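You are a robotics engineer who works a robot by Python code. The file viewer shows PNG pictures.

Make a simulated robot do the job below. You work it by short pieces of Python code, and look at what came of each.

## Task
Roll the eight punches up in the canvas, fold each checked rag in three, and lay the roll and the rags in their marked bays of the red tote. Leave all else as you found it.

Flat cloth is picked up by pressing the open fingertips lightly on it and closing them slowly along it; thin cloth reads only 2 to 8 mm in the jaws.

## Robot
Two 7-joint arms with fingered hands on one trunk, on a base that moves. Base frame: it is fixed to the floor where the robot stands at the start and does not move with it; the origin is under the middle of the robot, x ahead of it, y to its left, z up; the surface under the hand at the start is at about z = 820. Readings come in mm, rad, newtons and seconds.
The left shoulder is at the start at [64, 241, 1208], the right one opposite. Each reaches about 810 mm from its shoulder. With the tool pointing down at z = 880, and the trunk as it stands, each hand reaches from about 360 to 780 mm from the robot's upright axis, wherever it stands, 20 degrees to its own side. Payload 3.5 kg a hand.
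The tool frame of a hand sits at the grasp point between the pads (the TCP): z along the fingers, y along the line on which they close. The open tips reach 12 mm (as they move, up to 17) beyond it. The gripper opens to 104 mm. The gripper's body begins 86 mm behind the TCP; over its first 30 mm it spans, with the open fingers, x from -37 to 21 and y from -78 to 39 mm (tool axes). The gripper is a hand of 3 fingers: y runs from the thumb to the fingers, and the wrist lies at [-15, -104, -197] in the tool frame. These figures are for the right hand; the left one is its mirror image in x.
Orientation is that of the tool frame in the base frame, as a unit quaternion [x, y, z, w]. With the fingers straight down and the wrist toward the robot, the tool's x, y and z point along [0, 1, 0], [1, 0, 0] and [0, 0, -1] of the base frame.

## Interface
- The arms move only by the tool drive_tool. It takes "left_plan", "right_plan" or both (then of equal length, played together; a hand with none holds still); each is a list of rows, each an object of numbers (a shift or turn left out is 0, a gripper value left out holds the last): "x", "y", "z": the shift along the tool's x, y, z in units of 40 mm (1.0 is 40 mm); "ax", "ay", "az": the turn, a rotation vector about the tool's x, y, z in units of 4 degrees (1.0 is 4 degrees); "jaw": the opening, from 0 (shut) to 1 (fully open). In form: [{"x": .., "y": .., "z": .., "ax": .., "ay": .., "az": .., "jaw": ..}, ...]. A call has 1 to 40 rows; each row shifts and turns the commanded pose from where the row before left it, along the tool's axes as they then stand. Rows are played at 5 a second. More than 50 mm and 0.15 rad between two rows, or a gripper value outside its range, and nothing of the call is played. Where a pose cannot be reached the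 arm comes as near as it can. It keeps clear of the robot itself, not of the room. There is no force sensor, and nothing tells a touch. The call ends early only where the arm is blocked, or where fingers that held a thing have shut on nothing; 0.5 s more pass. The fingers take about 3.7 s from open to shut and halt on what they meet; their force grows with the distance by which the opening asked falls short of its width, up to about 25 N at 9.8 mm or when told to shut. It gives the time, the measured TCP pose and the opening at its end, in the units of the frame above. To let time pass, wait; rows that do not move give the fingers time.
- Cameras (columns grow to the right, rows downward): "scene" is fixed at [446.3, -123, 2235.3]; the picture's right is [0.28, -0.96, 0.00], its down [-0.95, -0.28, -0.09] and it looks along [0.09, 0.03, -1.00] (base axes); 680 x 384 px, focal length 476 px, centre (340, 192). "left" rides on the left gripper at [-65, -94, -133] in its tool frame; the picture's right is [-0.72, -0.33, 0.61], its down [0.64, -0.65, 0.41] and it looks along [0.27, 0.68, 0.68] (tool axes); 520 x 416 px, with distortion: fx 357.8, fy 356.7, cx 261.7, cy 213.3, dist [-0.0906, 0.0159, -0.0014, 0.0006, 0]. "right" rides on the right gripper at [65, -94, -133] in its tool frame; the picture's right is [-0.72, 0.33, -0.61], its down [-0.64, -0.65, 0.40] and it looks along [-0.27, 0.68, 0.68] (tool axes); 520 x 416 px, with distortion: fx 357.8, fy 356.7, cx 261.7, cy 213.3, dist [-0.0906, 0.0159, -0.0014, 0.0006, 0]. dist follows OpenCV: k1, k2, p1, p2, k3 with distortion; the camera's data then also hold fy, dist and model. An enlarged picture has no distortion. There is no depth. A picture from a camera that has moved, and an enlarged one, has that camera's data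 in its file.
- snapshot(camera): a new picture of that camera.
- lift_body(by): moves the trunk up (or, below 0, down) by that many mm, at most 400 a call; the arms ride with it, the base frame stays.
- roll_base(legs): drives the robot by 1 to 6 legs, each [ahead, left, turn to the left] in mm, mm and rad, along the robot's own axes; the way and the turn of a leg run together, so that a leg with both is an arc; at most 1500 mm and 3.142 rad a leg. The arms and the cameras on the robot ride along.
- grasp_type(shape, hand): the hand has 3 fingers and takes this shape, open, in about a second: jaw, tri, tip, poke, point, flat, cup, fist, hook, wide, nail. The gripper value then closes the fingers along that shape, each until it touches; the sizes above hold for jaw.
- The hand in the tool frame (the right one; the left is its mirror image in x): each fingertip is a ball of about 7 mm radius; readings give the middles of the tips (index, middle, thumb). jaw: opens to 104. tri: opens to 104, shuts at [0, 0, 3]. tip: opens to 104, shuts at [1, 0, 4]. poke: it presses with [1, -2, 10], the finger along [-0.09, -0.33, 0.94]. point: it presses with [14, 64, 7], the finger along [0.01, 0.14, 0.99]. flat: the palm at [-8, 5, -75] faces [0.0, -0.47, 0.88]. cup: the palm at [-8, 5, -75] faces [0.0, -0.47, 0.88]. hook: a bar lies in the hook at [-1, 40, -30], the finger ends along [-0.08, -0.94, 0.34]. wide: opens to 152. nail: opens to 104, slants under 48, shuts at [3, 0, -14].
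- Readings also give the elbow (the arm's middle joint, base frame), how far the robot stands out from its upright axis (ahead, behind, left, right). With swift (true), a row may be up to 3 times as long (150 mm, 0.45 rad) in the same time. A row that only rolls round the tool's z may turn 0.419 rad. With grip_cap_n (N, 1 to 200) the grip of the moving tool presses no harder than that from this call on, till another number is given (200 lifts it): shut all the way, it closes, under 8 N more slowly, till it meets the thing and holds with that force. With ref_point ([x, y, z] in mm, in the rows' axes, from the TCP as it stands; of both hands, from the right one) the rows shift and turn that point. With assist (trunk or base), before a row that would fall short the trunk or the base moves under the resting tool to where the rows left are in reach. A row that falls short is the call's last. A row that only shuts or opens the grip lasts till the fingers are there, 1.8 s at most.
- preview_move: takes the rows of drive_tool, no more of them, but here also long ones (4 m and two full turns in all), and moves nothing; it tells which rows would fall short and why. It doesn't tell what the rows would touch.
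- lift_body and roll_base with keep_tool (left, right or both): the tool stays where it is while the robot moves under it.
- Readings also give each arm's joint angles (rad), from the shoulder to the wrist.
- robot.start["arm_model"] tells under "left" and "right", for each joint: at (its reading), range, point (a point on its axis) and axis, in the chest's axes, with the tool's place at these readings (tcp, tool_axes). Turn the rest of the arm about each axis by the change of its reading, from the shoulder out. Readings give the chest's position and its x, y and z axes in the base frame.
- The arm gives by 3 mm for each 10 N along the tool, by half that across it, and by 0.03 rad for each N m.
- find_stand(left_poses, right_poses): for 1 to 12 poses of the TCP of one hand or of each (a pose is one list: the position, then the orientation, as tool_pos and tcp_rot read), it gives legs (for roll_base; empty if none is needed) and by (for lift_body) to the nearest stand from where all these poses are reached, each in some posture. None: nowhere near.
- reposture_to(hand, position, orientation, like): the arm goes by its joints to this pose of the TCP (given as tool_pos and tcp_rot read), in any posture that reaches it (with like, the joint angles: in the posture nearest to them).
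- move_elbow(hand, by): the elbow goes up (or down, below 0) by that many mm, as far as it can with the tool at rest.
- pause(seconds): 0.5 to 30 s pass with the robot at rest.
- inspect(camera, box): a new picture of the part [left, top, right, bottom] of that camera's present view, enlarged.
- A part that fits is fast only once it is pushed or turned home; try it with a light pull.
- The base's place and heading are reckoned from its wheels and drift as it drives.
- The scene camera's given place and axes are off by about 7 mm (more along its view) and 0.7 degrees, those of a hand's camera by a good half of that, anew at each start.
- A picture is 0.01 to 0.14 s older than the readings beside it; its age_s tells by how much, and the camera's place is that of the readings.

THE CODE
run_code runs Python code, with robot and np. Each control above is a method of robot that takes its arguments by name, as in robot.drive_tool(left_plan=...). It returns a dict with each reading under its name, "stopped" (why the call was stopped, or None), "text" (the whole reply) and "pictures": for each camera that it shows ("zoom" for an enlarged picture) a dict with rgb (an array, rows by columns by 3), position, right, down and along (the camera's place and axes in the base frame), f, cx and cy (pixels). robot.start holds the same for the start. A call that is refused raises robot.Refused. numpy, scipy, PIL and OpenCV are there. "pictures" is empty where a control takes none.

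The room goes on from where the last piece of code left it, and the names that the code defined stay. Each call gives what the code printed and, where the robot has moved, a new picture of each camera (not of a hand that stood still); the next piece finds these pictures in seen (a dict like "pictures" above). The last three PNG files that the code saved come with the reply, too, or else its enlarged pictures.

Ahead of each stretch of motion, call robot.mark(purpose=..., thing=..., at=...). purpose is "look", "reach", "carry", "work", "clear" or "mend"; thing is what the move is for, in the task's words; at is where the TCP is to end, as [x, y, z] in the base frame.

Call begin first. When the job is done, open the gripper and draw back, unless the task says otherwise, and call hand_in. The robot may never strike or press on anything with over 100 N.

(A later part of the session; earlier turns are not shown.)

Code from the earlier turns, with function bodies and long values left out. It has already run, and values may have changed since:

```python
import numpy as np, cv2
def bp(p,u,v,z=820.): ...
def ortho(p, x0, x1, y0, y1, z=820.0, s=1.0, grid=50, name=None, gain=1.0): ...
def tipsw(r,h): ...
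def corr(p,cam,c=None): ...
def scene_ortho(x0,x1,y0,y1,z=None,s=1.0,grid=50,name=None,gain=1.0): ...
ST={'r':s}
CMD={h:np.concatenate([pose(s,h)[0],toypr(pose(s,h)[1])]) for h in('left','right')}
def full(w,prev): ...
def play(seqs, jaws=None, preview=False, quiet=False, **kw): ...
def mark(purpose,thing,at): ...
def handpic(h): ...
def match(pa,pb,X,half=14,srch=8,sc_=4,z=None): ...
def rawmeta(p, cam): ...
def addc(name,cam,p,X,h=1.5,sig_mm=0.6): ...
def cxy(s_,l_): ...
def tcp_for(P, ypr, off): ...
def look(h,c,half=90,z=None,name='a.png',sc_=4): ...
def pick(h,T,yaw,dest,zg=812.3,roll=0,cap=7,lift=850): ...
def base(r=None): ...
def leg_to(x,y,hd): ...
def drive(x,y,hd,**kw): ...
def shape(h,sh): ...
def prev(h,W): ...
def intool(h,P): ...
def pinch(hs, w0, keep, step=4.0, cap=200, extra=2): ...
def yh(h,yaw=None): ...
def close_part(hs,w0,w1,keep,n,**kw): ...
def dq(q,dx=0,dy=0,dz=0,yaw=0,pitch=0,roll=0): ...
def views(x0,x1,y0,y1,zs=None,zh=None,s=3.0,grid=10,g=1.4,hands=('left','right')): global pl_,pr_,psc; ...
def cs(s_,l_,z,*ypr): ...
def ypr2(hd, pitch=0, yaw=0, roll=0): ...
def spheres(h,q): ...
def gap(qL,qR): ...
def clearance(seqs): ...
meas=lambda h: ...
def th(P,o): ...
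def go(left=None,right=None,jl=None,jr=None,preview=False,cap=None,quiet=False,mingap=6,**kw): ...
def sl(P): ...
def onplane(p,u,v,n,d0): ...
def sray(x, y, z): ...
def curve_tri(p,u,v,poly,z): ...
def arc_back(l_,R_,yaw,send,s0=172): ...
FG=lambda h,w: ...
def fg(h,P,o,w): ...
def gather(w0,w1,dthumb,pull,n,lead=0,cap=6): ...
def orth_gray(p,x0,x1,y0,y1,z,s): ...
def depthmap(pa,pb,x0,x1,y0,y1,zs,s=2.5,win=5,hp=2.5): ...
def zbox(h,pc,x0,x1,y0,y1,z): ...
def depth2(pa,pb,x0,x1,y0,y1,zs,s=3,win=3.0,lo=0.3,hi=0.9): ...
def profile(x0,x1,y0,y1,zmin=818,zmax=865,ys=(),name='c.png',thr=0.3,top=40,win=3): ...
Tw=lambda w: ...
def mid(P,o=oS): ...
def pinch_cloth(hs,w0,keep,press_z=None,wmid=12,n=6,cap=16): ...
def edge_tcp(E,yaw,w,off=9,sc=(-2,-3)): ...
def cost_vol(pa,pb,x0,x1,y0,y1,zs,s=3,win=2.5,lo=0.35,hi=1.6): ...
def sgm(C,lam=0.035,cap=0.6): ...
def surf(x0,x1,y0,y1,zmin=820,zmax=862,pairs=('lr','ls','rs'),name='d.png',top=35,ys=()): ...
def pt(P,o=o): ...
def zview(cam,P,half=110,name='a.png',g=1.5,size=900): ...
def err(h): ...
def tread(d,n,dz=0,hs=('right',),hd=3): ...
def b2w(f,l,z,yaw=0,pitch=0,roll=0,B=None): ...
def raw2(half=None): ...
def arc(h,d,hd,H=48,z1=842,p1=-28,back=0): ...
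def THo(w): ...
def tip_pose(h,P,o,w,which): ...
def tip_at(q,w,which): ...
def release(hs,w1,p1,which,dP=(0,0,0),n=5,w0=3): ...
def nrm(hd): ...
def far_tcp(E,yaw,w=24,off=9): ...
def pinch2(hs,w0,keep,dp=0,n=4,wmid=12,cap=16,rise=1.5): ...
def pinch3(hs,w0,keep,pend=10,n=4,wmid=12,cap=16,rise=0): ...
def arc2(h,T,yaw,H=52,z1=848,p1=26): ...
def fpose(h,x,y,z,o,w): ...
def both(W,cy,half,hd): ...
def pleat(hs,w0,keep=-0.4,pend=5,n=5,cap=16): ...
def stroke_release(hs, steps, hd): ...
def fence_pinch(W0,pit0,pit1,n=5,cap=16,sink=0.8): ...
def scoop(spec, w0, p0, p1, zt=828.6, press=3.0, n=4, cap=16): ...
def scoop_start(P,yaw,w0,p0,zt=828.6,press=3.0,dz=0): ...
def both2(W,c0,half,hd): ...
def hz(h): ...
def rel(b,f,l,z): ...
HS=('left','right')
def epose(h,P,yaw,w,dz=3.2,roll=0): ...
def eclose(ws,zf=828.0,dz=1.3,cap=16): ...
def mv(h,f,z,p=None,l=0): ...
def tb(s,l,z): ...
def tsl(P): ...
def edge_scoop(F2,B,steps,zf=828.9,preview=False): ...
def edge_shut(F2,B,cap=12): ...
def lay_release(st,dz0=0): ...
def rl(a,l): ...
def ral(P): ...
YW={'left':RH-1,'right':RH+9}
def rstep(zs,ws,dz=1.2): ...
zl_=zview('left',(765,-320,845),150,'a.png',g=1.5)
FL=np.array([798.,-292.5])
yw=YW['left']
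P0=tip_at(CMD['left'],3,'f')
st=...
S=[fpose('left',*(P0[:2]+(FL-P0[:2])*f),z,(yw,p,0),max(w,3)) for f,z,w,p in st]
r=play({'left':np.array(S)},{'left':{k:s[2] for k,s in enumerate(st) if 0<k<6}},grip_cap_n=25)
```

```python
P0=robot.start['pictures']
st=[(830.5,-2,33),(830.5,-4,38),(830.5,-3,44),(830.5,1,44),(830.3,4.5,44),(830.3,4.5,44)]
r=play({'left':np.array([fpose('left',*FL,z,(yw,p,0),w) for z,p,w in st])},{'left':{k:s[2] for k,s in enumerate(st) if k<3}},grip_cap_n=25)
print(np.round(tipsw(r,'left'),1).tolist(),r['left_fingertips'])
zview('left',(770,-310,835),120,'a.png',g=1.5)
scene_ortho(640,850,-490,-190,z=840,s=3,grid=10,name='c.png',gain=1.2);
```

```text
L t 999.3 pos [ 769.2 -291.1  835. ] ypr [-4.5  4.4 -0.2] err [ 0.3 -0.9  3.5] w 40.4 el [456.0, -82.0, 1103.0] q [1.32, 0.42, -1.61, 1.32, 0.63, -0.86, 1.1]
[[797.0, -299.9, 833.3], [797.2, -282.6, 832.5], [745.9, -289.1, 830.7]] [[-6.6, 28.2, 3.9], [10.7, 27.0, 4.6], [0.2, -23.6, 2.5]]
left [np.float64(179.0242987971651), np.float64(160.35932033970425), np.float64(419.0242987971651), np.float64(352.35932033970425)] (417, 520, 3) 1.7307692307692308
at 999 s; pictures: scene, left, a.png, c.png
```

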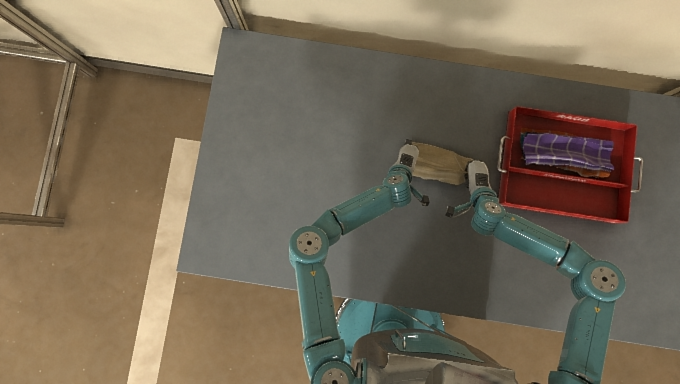

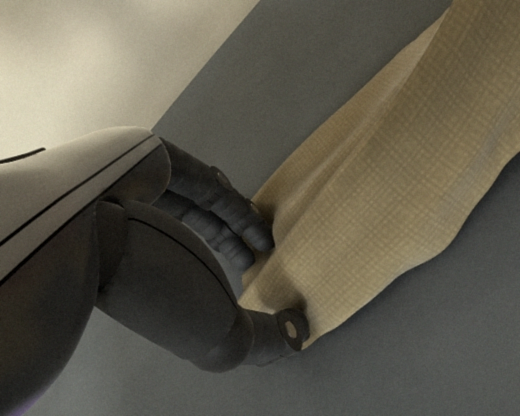

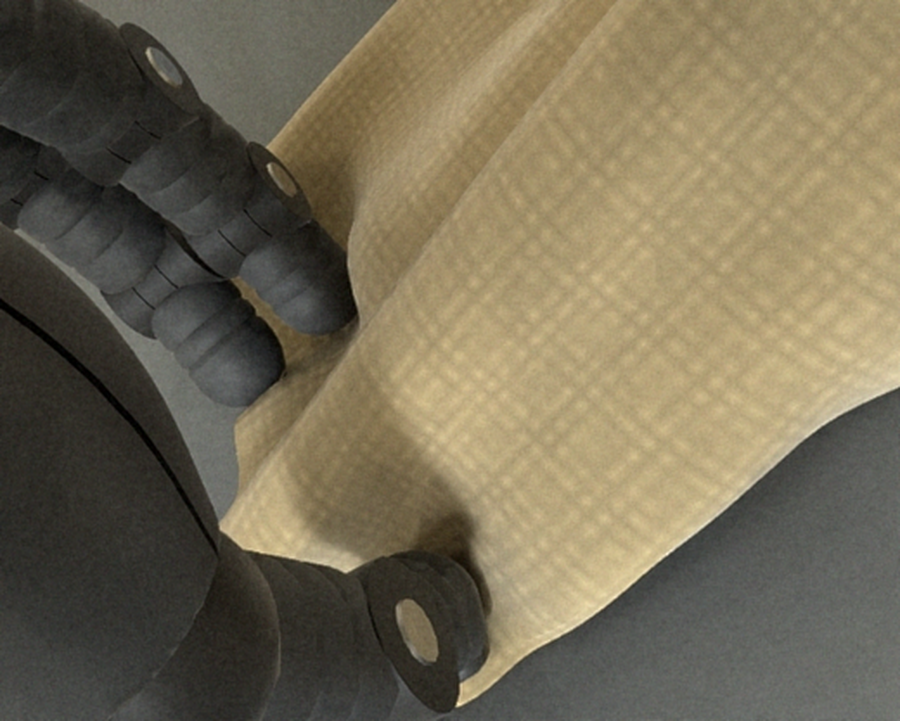

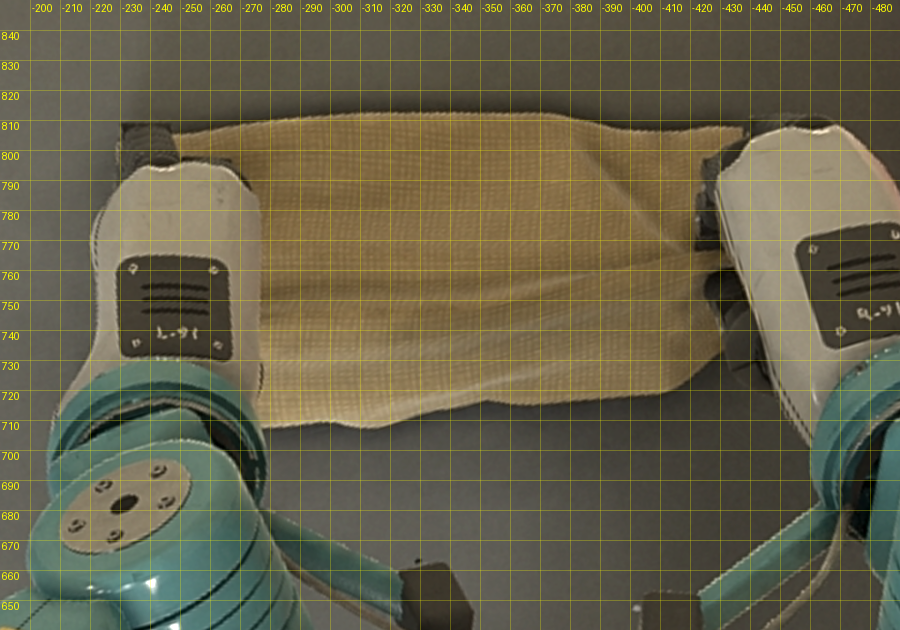

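```python
st=[(0,830.3,38,2.4),(0,830.3,34,2.4),(0,830.3,30,2.4),(0,830.3,26,2.4),(1,830.3,22,2.4),(2,830.3,18,2.5),(4,830.3,12,2.6),(5,830.5,8,2.6),(5,830.5,8,2.6)]
S=[epose('left',[*(FL-yh('left')*b),z],yw,w,dz) for b,z,w,dz in st]
r=play({'left':np.array(S)},{'left':{0:38,1:34,2:30,3:26,4:22,5:0}},grip_cap_n=25)
print(np.round(tipsw(r,'left'),1).tolist(),r['left_fingertips'])
go([mv('left',-2,862)],v=7); print(ST['r']['left_fingertips'])
zl_=zview('left',(780,-310,845),120,'a.png',g=1.5); zview('right',(770,-400,845),170,'b.png',g=1.8);
scene_ortho(640,850,-490,-190,z=840,s=3,grid=10,name='c.png',gain=1.2);
```

```text
L t 1001.8 pos [ 781.7 -291.4  833.4] ypr [-4.6  9.7  0.1] err [ 0.1 -0.2  1.3] w 8.4 el [454.0, -83.0, 1097.0] q [1.3, 0.42, -1.62, 1.31, 0.48, -0.81, 1.2]
[[793.8, -298.4, 831.6], [790.5, -282.0, 833.0], [778.3, -293.1, 834.2]] [[-6.0, 12.1, 3.9], [10.1, 7.8, 1.8], [-2.0, -3.1, -1.3]]
L t 1003.3 pos [ 779.6 -291.5  861.6] ypr [-4.6  9.6  0.1] err [-0.  -0.4 -0.4] w 4.8 el [455.0, -73.0, 1110.0] q [1.34, 0.45, -1.6, 1.39, 0.52, -0.87, 1.17]
[[-1.7, 12.3, 3.1], [9.8, 4.9, 1.9], [-1.0, -1.4, -0.2]]
left [np.float64(199.11038123732874), np.float64(175.4093760519188), np.float64(439.11038123732874), np.float64(367.4093760519188)] (417, 520, 3) 1.7307692307692308
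right [0, np.float64(85.0158790249146), np.float64(297.7942978268803), np.float64(357.0158790249146)] (417, 520, 3) 1.7307692307692308
at 1003 s; pictures: scene, left, a.png, b.png, c.png
```

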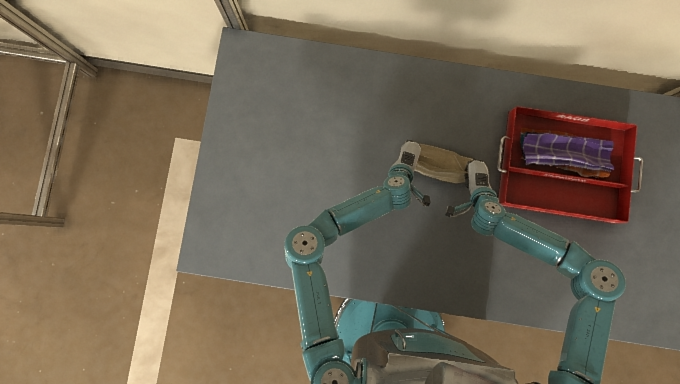

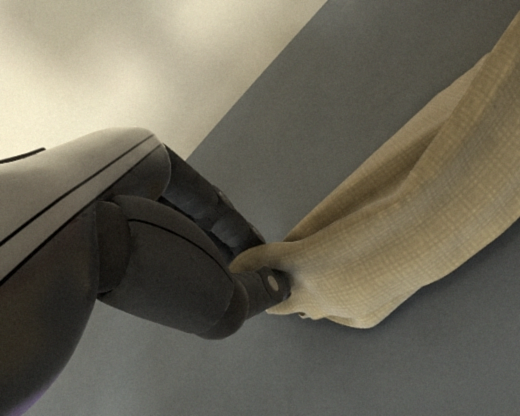

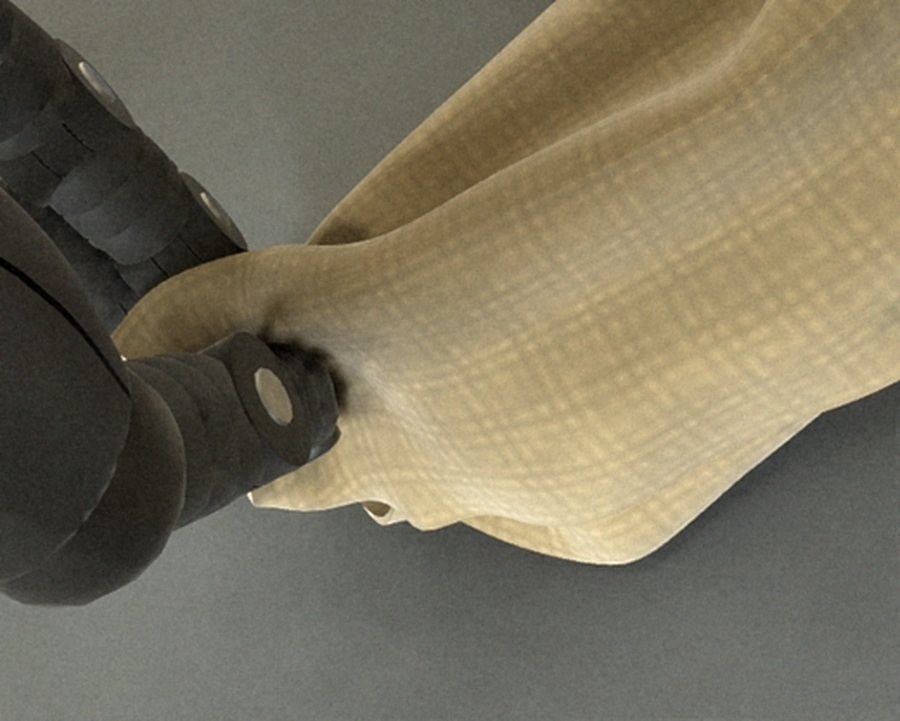

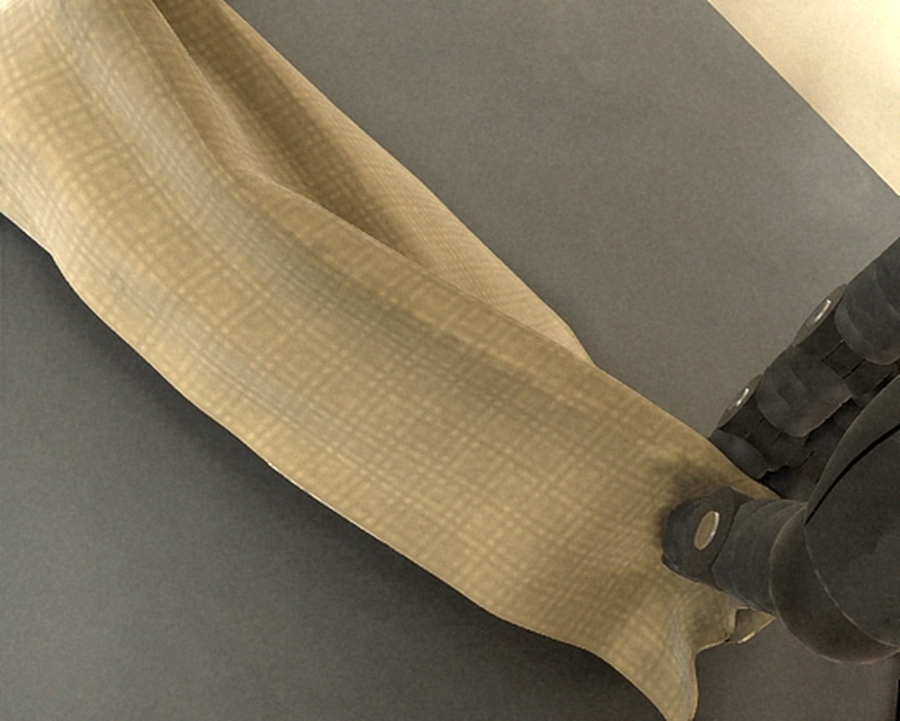

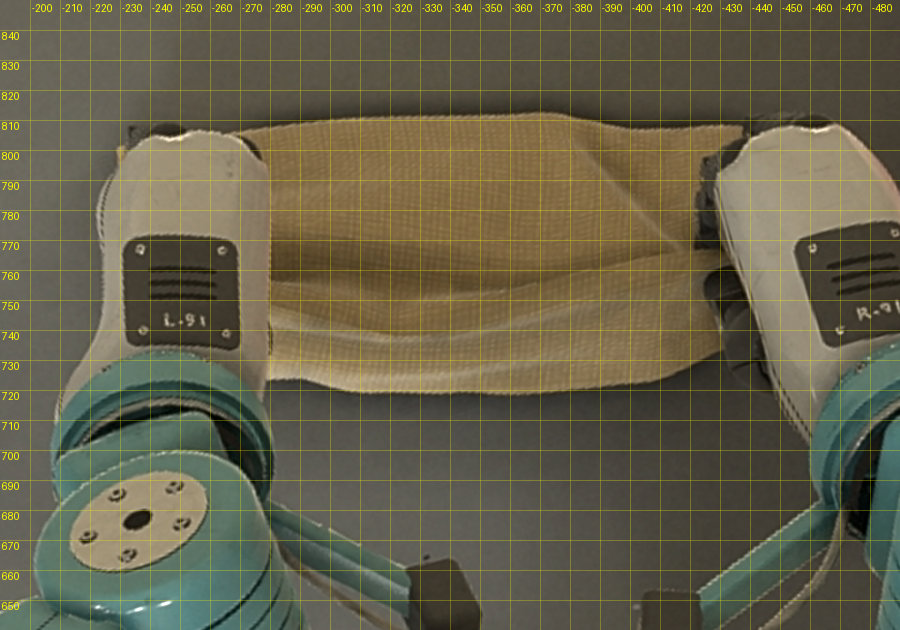

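```python
mark('carry','canvas roll',tb(-50,45,860))
go([mv('left',8,882,l=-1)],[mv('right',12,896,l=1)],v=5)
for h in HS: print(ST['r'][h+'_fingertips'])
zl_=zview('left',(785,-330,845),160,'a.png',g=1.5); z=zview('right',(775,-430,845),160,'b.png',g=1.8);
scene_ortho(640,850,-490,-190,z=845,s=3,grid=10,name='c.png',gain=1.2);
```

```text
L t 1004.6 pos [ 788.  -293.3  881.6] ypr [-4.7  9.6  0.1] err [ 0.5 -0.7 -0.4] w 4.8 el [459.0, -76.0, 1120.0] q [1.38, 0.44, -1.58, 1.38, 0.58, -0.89, 1.13]
R t 1004.6 pos [ 775.2 -468.5  896. ] ypr [ 5.4  8.9 -0.1] err [-0.6  0.3  0. ] w 4.4 el [531.0, -741.0, 1149.0] q [1.51, 0.38, -1.75, 1.51, 0.57, -1.1, 1.47]
[[-1.7, 12.3, 3.1], [9.8, 4.9, 1.9], [-1.0, -1.4, -0.2]]
[[1.0, 9.7, 3.0], [-10.7, 6.5, 2.9], [-0.4, -4.8, 1.3]]
left [np.float64(209.7325507517404), np.float64(140.33639408029842), 520, np.float64(396.3363940802984)] (417, 520, 3) 1.7307692307692308
right [0, np.float64(148.0189710765764), np.float64(311.5034138507235), np.float64(404.0189710765764)] (417, 520, 3) 1.7307692307692308
at 1005 s; pictures: scene, right, left, a.png, b.png, c.png
```

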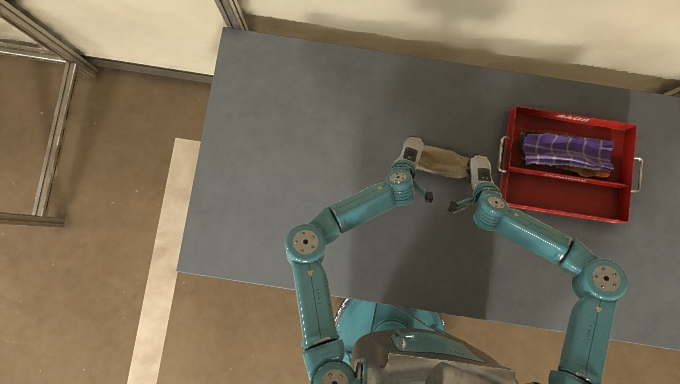

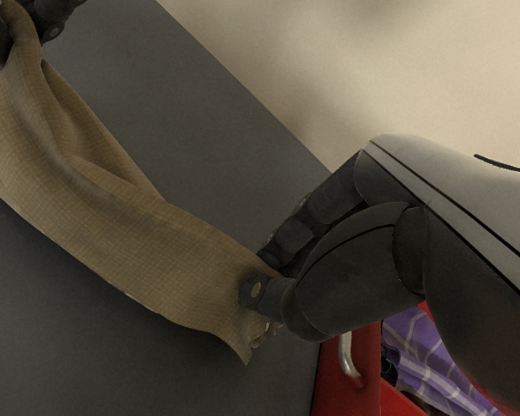

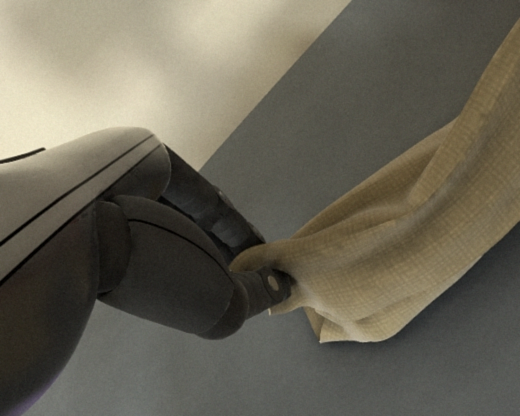

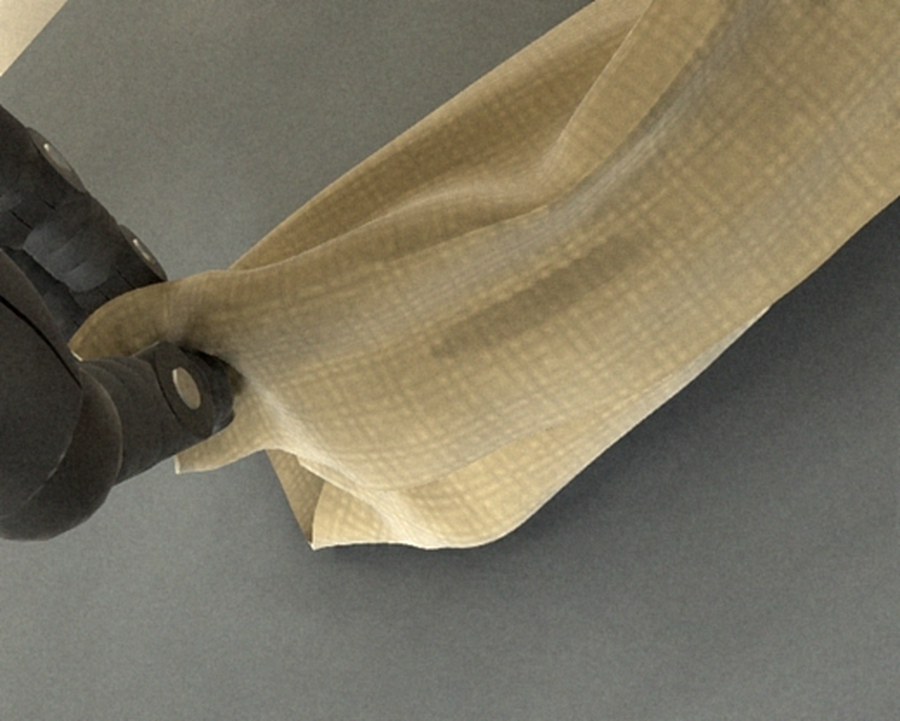

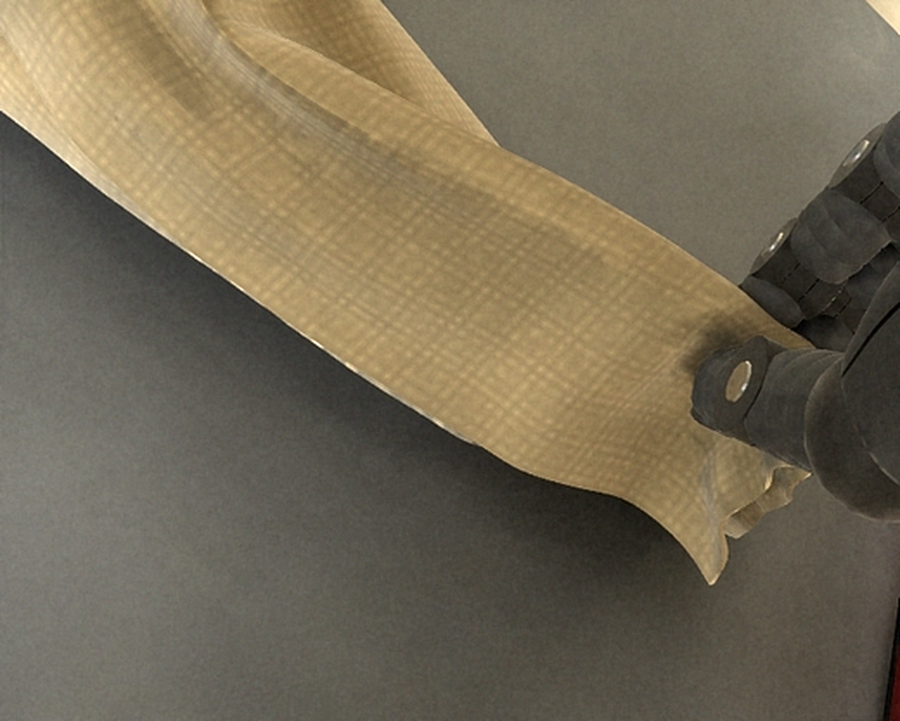

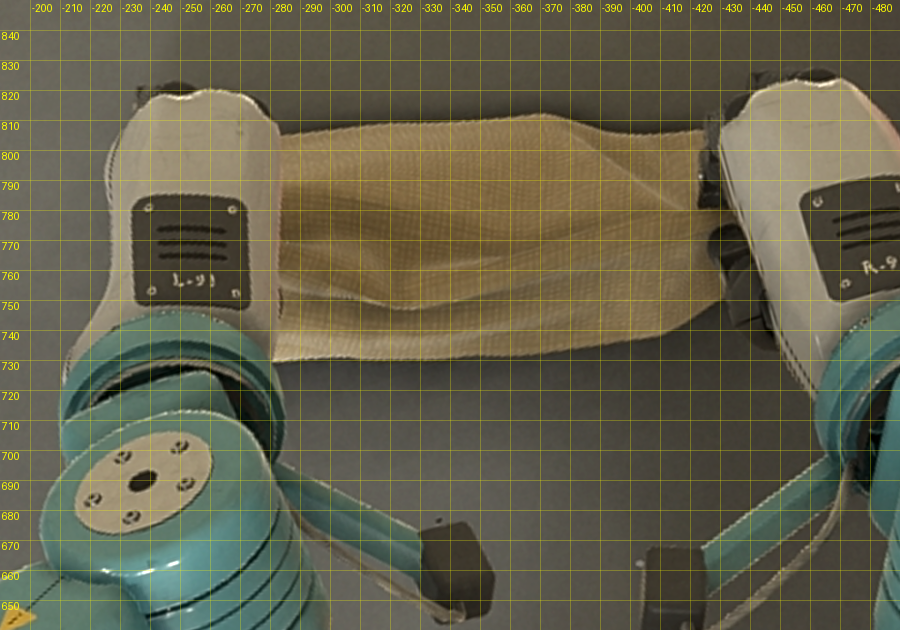

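```python
go([mv('left',6,900,l=-1)],[mv('right',6,913,l=1)],v=4)
for h in HS: print(ST['r'][h+'_fingertips'])
zl_=zview('left',(790,-330,850),160,'a.png',g=1.5); z=zview('right',(780,-430,850),160,'b.png',g=1.8);
scene_ortho(640,850,-490,-190,z=850,s=3,grid=10,name='c.png',gain=1.2);
```

```text
L t 1006.0 pos [ 793.9 -294.9  899.3] ypr [-4.7  9.7  0.2] err [ 0.4 -1.  -0.7] w 4.8 el [464.0, -77.0, 1132.0] q [1.43, 0.44, -1.6, 1.38, 0.63, -0.9, 1.12]
R t 1006.0 pos [ 780.9 -468.   912.6] ypr [ 5.4  8.9 -0.1] err [-1.   0.2 -0.4] w 4.4 el [533.0, -741.0, 1157.0] q [1.53, 0.38, -1.73, 1.5, 0.61, -1.11, 1.44]
[[-1.7, 12.3, 3.1], [9.8, 4.9, 1.9], [-1.0, -1.4, -0.2]]
[[1.0, 9.8, 4.0], [-10.7, 6.5, 2.9], [-0.4, -4.8, 1.3]]
left [np.float64(219.66226207832062), np.float64(153.06278175345216), 520, np.float64(409.06278175345216)] (417, 520, 3) 1.7307692307692308
right [0, np.float64(157.53066027565717), np.float64(302.62872233738426), np.float64(413.53066027565717)] (417, 520, 3) 1.7307692307692308
at 1007 s; pictures: scene, right, left, a.png, b.png, c.png
```

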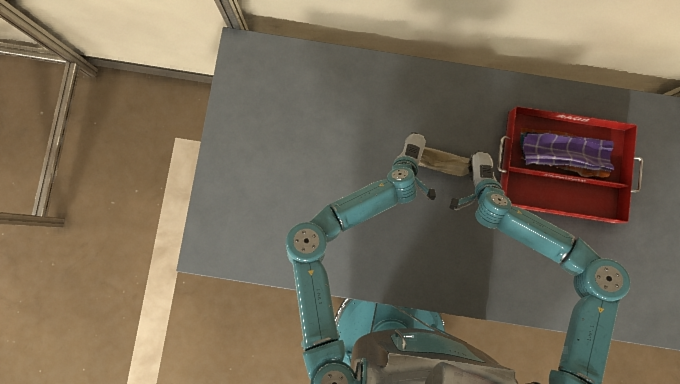

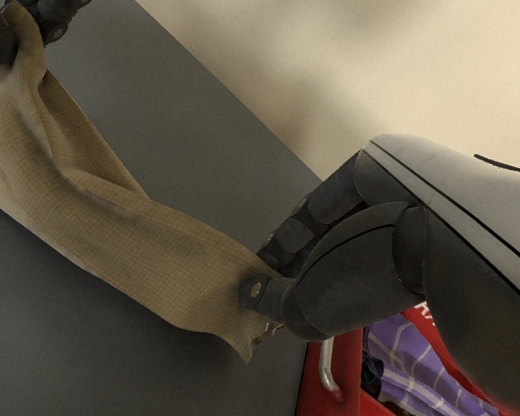

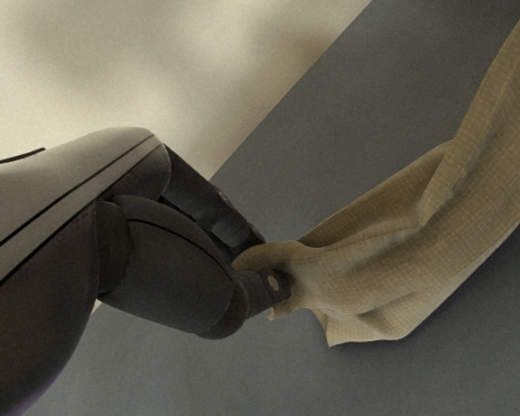

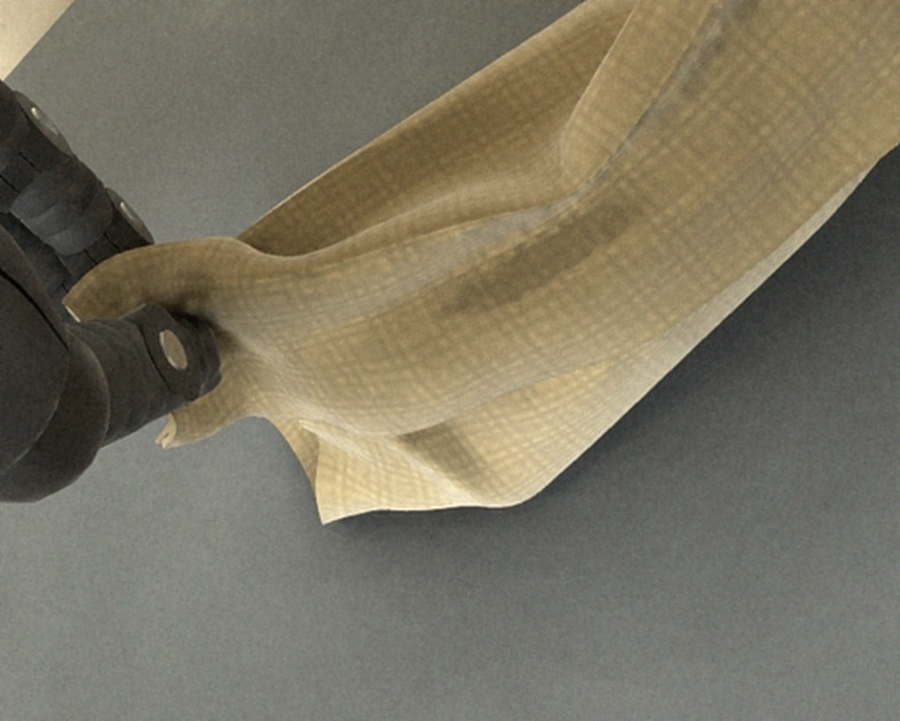

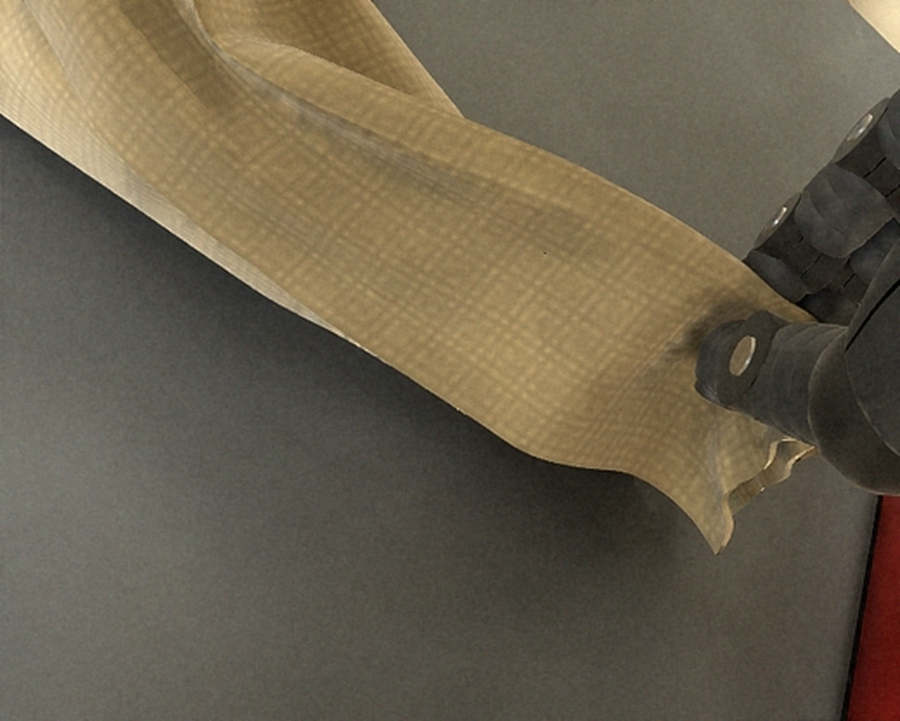

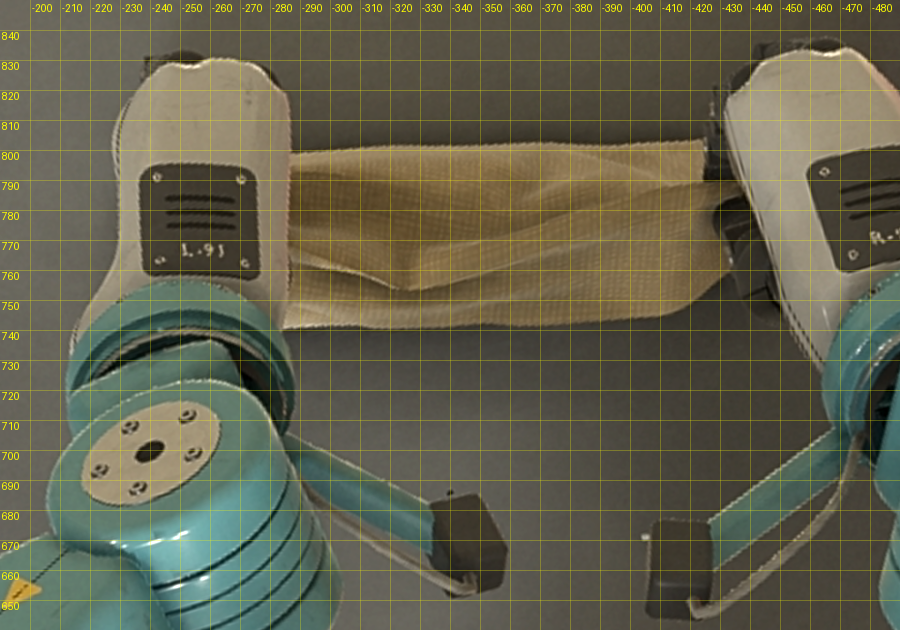

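```python
go([mv('left',0,920,l=-0.5)],[mv('right',0,930,l=0.5)],v=4)
for h in HS: print(ST['r'][h+'_fingertips'])
zl_=zview('left',(790,-330,865),160,'a.png',g=1.5); z=zview('right',(780,-430,865),160,'b.png',g=1.8);
scene_ortho(700,880,-490,-190,z=860,s=3,grid=10,name='c.png',gain=1.2);
```

```text
L t 1011.5 pos [ 794.5 -295.1  918.7] ypr [-4.7  9.6  0.1] err [ 1.1 -0.7 -1.3] w 4.8 el [465.0, -74.0, 1141.0] q [1.46, 0.45, -1.58, 1.41, 0.66, -0.94, 1.1]
R t 1011.5 pos [ 781.3 -467.5  928.9] ypr [ 5.4  8.9 -0.1] err [-0.6  0.2 -1.1] w 4.2 el [534.0, -743.0, 1165.0] q [1.56, 0.39, -1.71, 1.52, 0.64, -1.13, 1.41]
[[-1.7, 12.3, 3.1], [9.9, 4.0, 2.0], [-1.2, -2.0, 0.8]]
[[1.0, 9.8, 4.0], [-10.7, 6.5, 2.9], [-0.4, -4.8, 1.3]]
left [np.float64(223.80733490493373), np.float64(157.25509096967988), 520, np.float64(413.2550909696799)] (417, 520, 3) 1.7307692307692308
right [0, np.float64(159.36850677603297), np.float64(301.1924573363986), np.float64(415.368506776033)] (417, 520, 3) 1.7307692307692308
at 1012 s; pictures: scene, right, left, a.png, b.png, c.png
```

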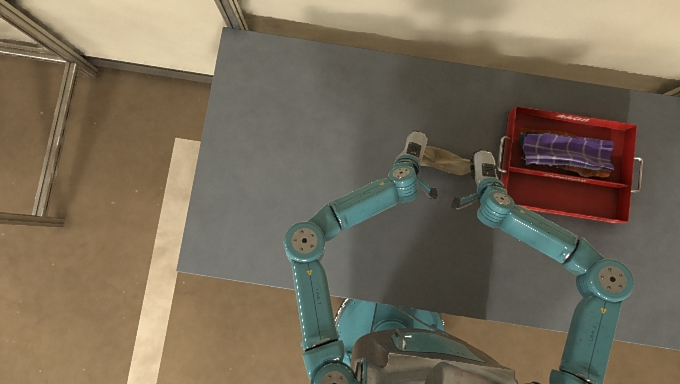

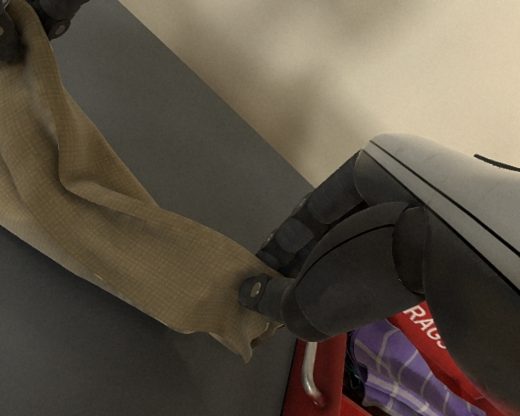

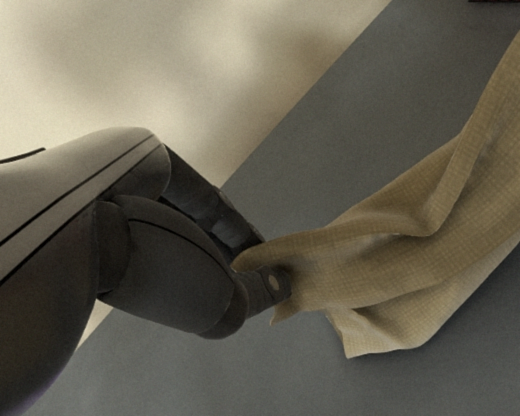

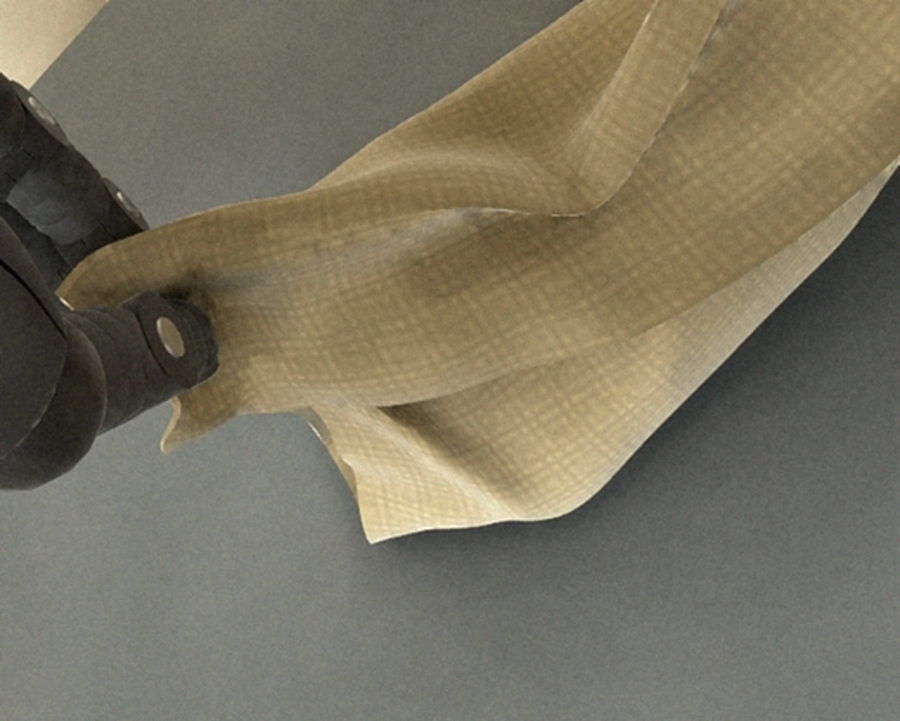

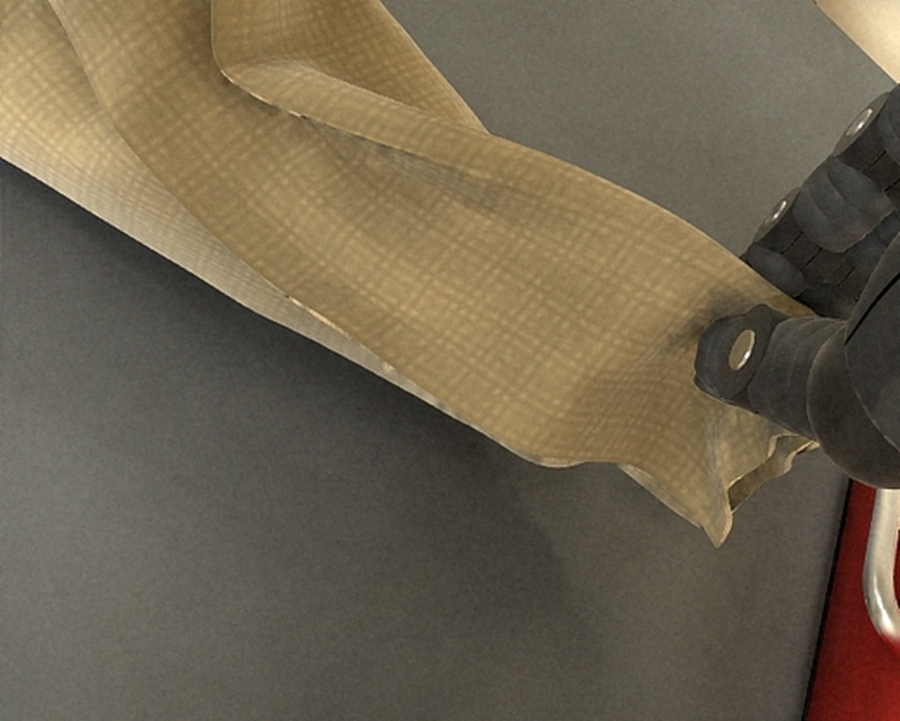

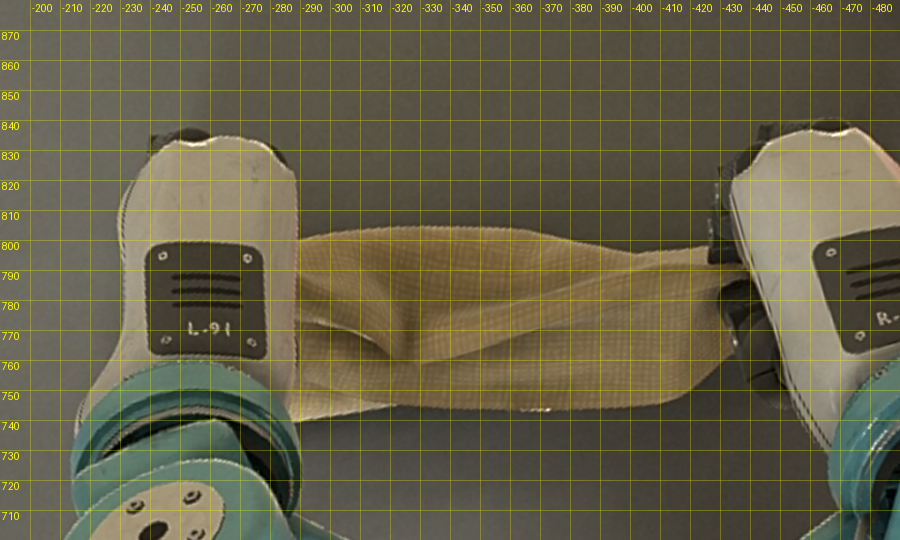

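```python
pl_=corr(robot.snapshot(camera='left')['pictures']['left'],'left'); pr_=corr(robot.snapshot(camera='right')['pictures']['right'],'right')
prev=dict(pl_); prev['position']=np.array(pl_['position'])+[-0.6,0.2,-19.4]
for zz in (822,826,830,836,842): print(zz,np.round(bp(pl_,347,358,zz),1),np.round(bp(prev,330,347,zz),1))
ortho(pl_,720,860,-520,-260,z=835,s=3.4,grid=10,name='a.png',gain=1.6); ortho(pr_,720,860,-520,-260,z=835,s=3.4,grid=10,name='b.png',gain=1.9)
scene_ortho(720,880,-490,-190,z=835,s=3,grid=10,name='c.png',gain=1.7); print(pl_['position'],pr_['position'])
```

```text
822 [ 794.9 -276.8  822. ] [ 796.3 -277.1  822. ]
826 [ 792.7 -278.2  826. ] [ 793.8 -278.6  826. ]
830 [ 790.4 -279.6  830. ] [ 791.3 -280.1  830. ]
836 [ 787.  -281.6  836. ] [ 787.5 -282.4  836. ]
842 [ 783.6 -283.7  842. ] [ 783.7 -284.6  842. ]
[ 675.5 -350.  1033.7] [ 658.  -411.4 1049. ]
at 1012 s; pictures: a.png, b.png, c.png
```

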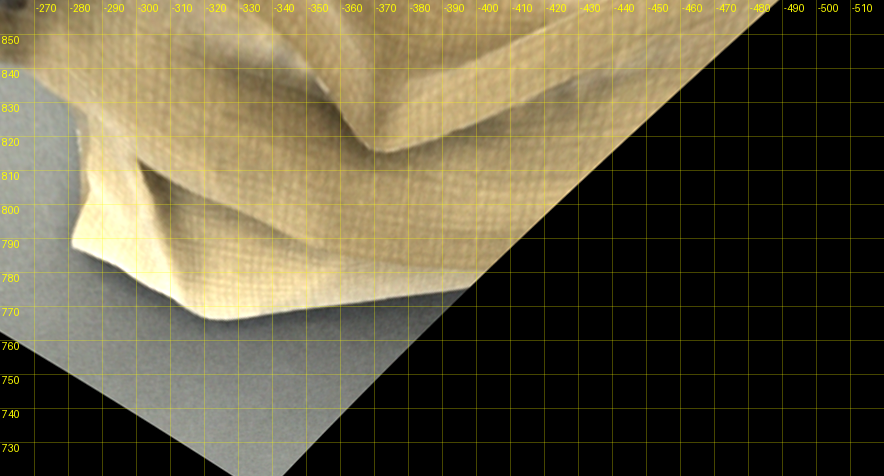

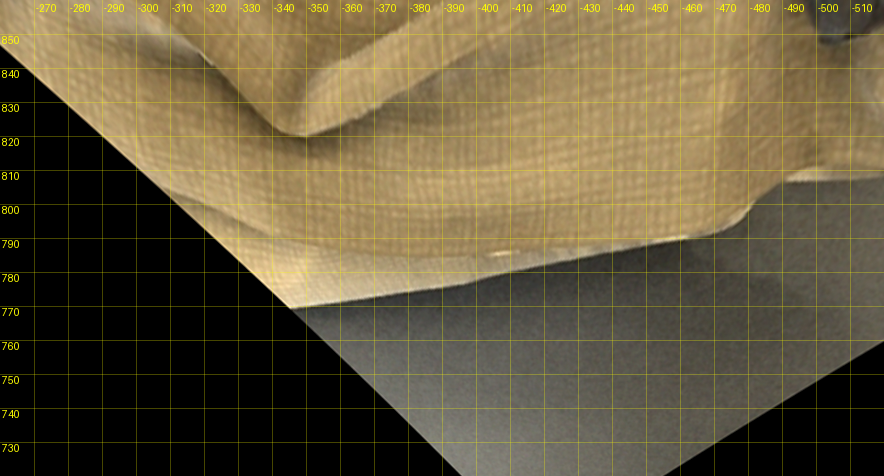

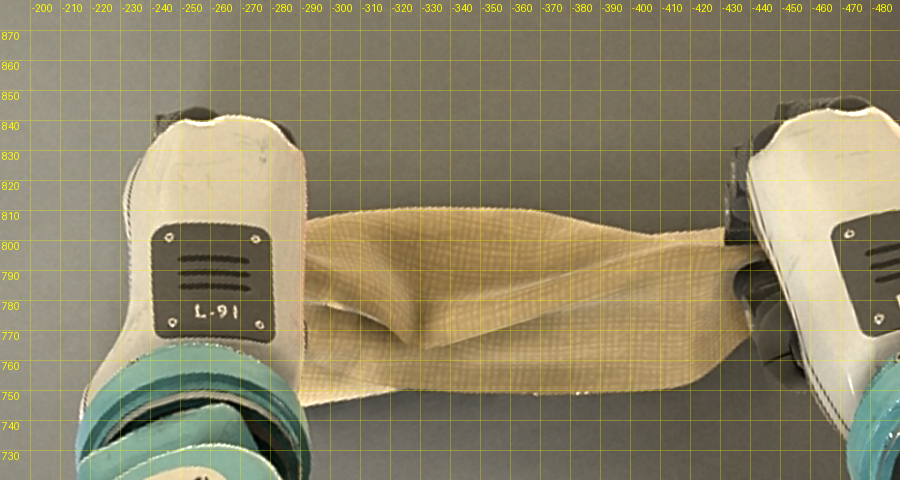

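```python
go([mv('left',0,932)],[mv('right',0,924)],v=3)
for h in HS: print(ST['r'][h+'_fingertips'])
pl_=corr(robot.snapshot(camera='left')['pictures']['left'],'left'); pr_=corr(robot.snapshot(camera='right')['pictures']['right'],'right')
zl_=zview('left',(790,-320,875),130,'a.png',g=1.5); ortho(pl_,720,860,-520,-260,z=835,s=3.4,grid=10,name='b.png',gain=1.6); ortho(pr_,720,860,-520,-260,z=835,s=3.4,grid=10,name='c.png',gain=1.9);
```

```text
L t 1013.2 pos [ 794.3 -295.3  930.2] ypr [-4.7  9.5  0.1] err [ 0.9 -0.9 -1.8] w 4.4 el [465.0, -72.0, 1146.0] q [1.47, 0.45, -1.57, 1.42, 0.68, -0.96, 1.08]
R t 1013.2 pos [ 782.4 -467.5  922.8] ypr [ 5.4  8.9 -0.1] err [ 0.5  0.2 -1.2] w 4.2 el [534.0, -742.0, 1161.0] q [1.54, 0.38, -1.71, 1.51, 0.63, -1.12, 1.42]
[[-1.7, 12.3, 3.1], [11.8, 4.1, 1.4], [-1.2, -2.0, 0.8]]
[[1.0, 9.8, 4.0], [-10.7, 6.5, 2.9], [-0.4, -4.8, 1.3]]
left [np.float64(240.3788663314931), np.float64(194.1989512181874), np.float64(500.3788663314931), np.float64(402.1989512181874)] (417, 520, 3) 1.7307692307692308
at 1013 s; pictures: scene, right, left, a.png, b.png, c.png
```

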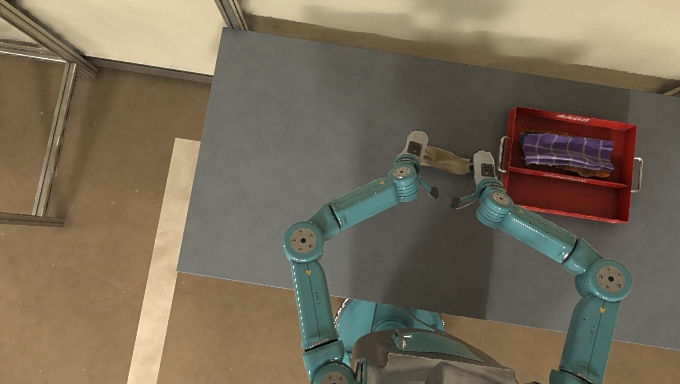

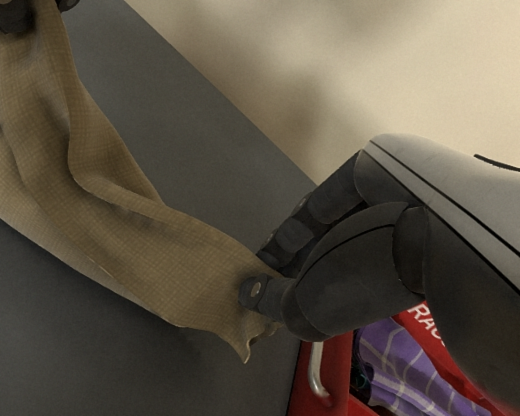

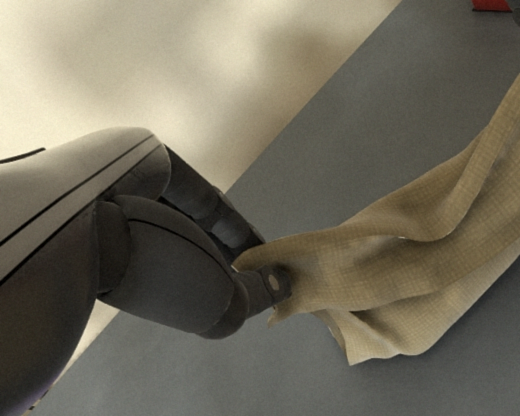

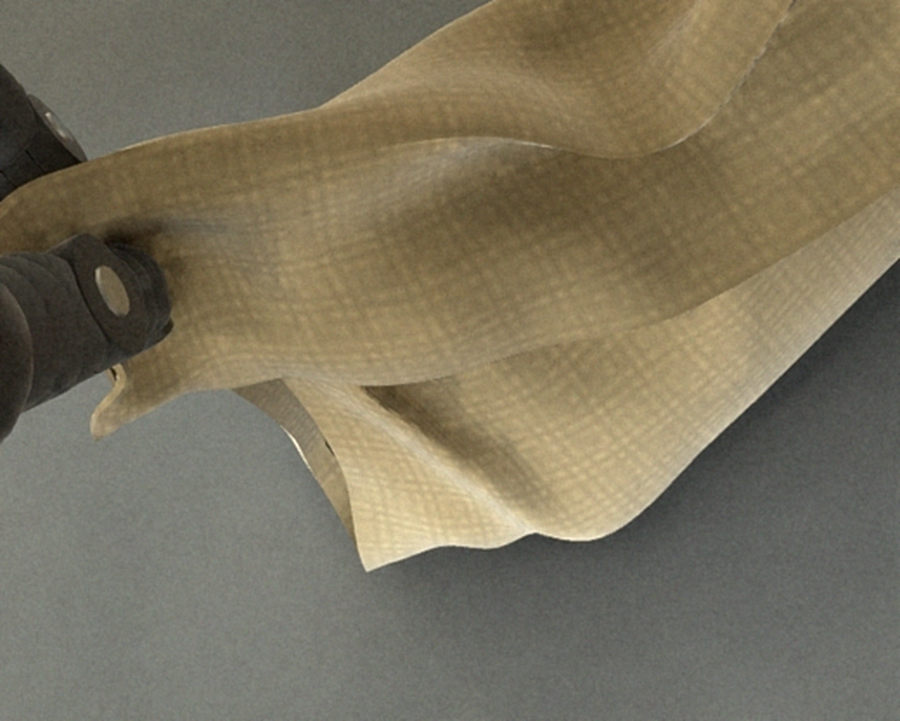

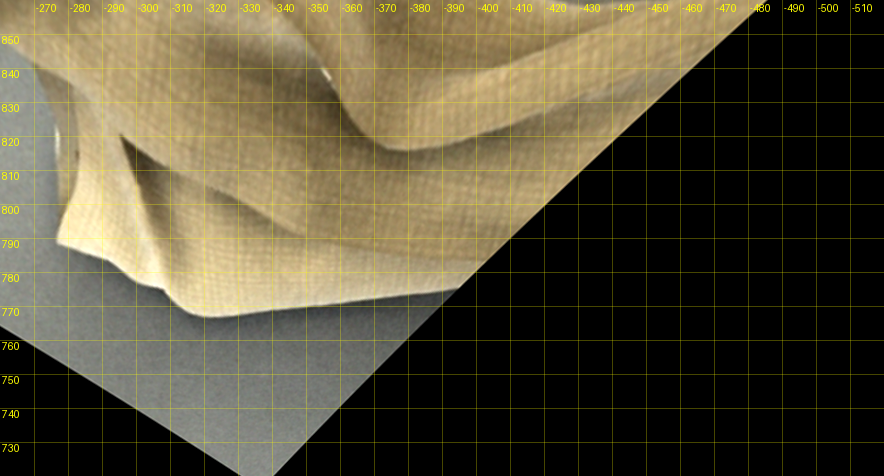

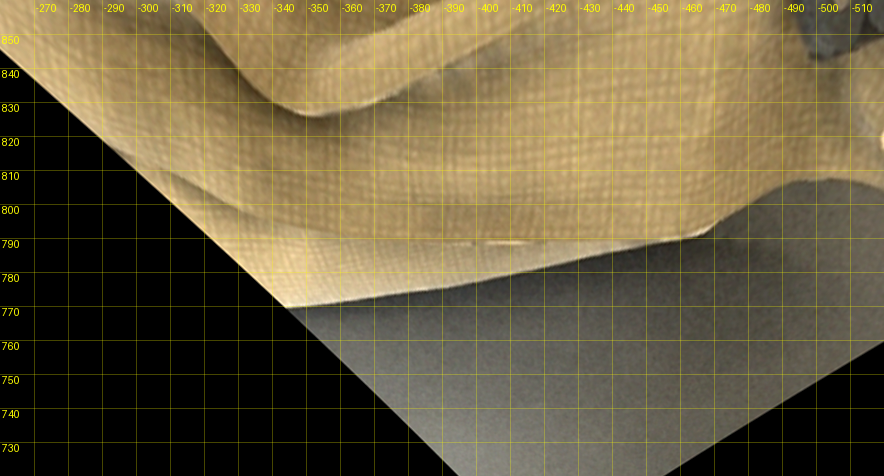

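```python
go([mv('left',0,942)],[mv('right',0,936)],v=3)
for h in HS: print(ST['r'][h+'_fingertips'])
pl_=corr(robot.snapshot(camera='left')['pictures']['left'],'left'); pr_=corr(robot.snapshot(camera='right')['pictures']['right'],'right')
zl_=zview('left',(790,-315,890),130,'a.png',g=1.5); ortho(pl_,720,860,-520,-260,z=835,s=3.4,grid=10,name='b.png',gain=1.6); ortho(pr_,720,860,-520,-260,z=835,s=3.4,grid=10,name='c.png',gain=1.9);
```

```text
L t 1014.6 pos [ 794.5 -295.4  941.2] ypr [-4.7  9.6  0.1] err [ 1.1 -1.  -0.8] w 4.4 el [465.0, -71.0, 1152.0] q [1.49, 0.46, -1.56, 1.44, 0.7, -0.97, 1.07]
R t 1014.6 pos [ 781.7 -467.3  935.5] ypr [ 5.4  8.9 -0.1] err [-0.2  0.4 -0.5] w 4.2 el [534.0, -743.0, 1171.0] q [1.57, 0.39, -1.72, 1.52, 0.66, -1.14, 1.41]
[[-1.7, 12.3, 3.1], [11.8, 4.1, 1.4], [-1.2, -2.0, 0.8]]
[[1.0, 9.8, 4.0], [-10.7, 6.5, 2.9], [-0.4, -4.8, 1.3]]
left [np.float64(230.34777929308103), np.float64(197.8862724429784), np.float64(490.34777929308103), np.float64(405.8862724429784)] (417, 520, 3) 1.7307692307692308
at 1015 s; pictures: scene, right, left, a.png, b.png, c.png
```

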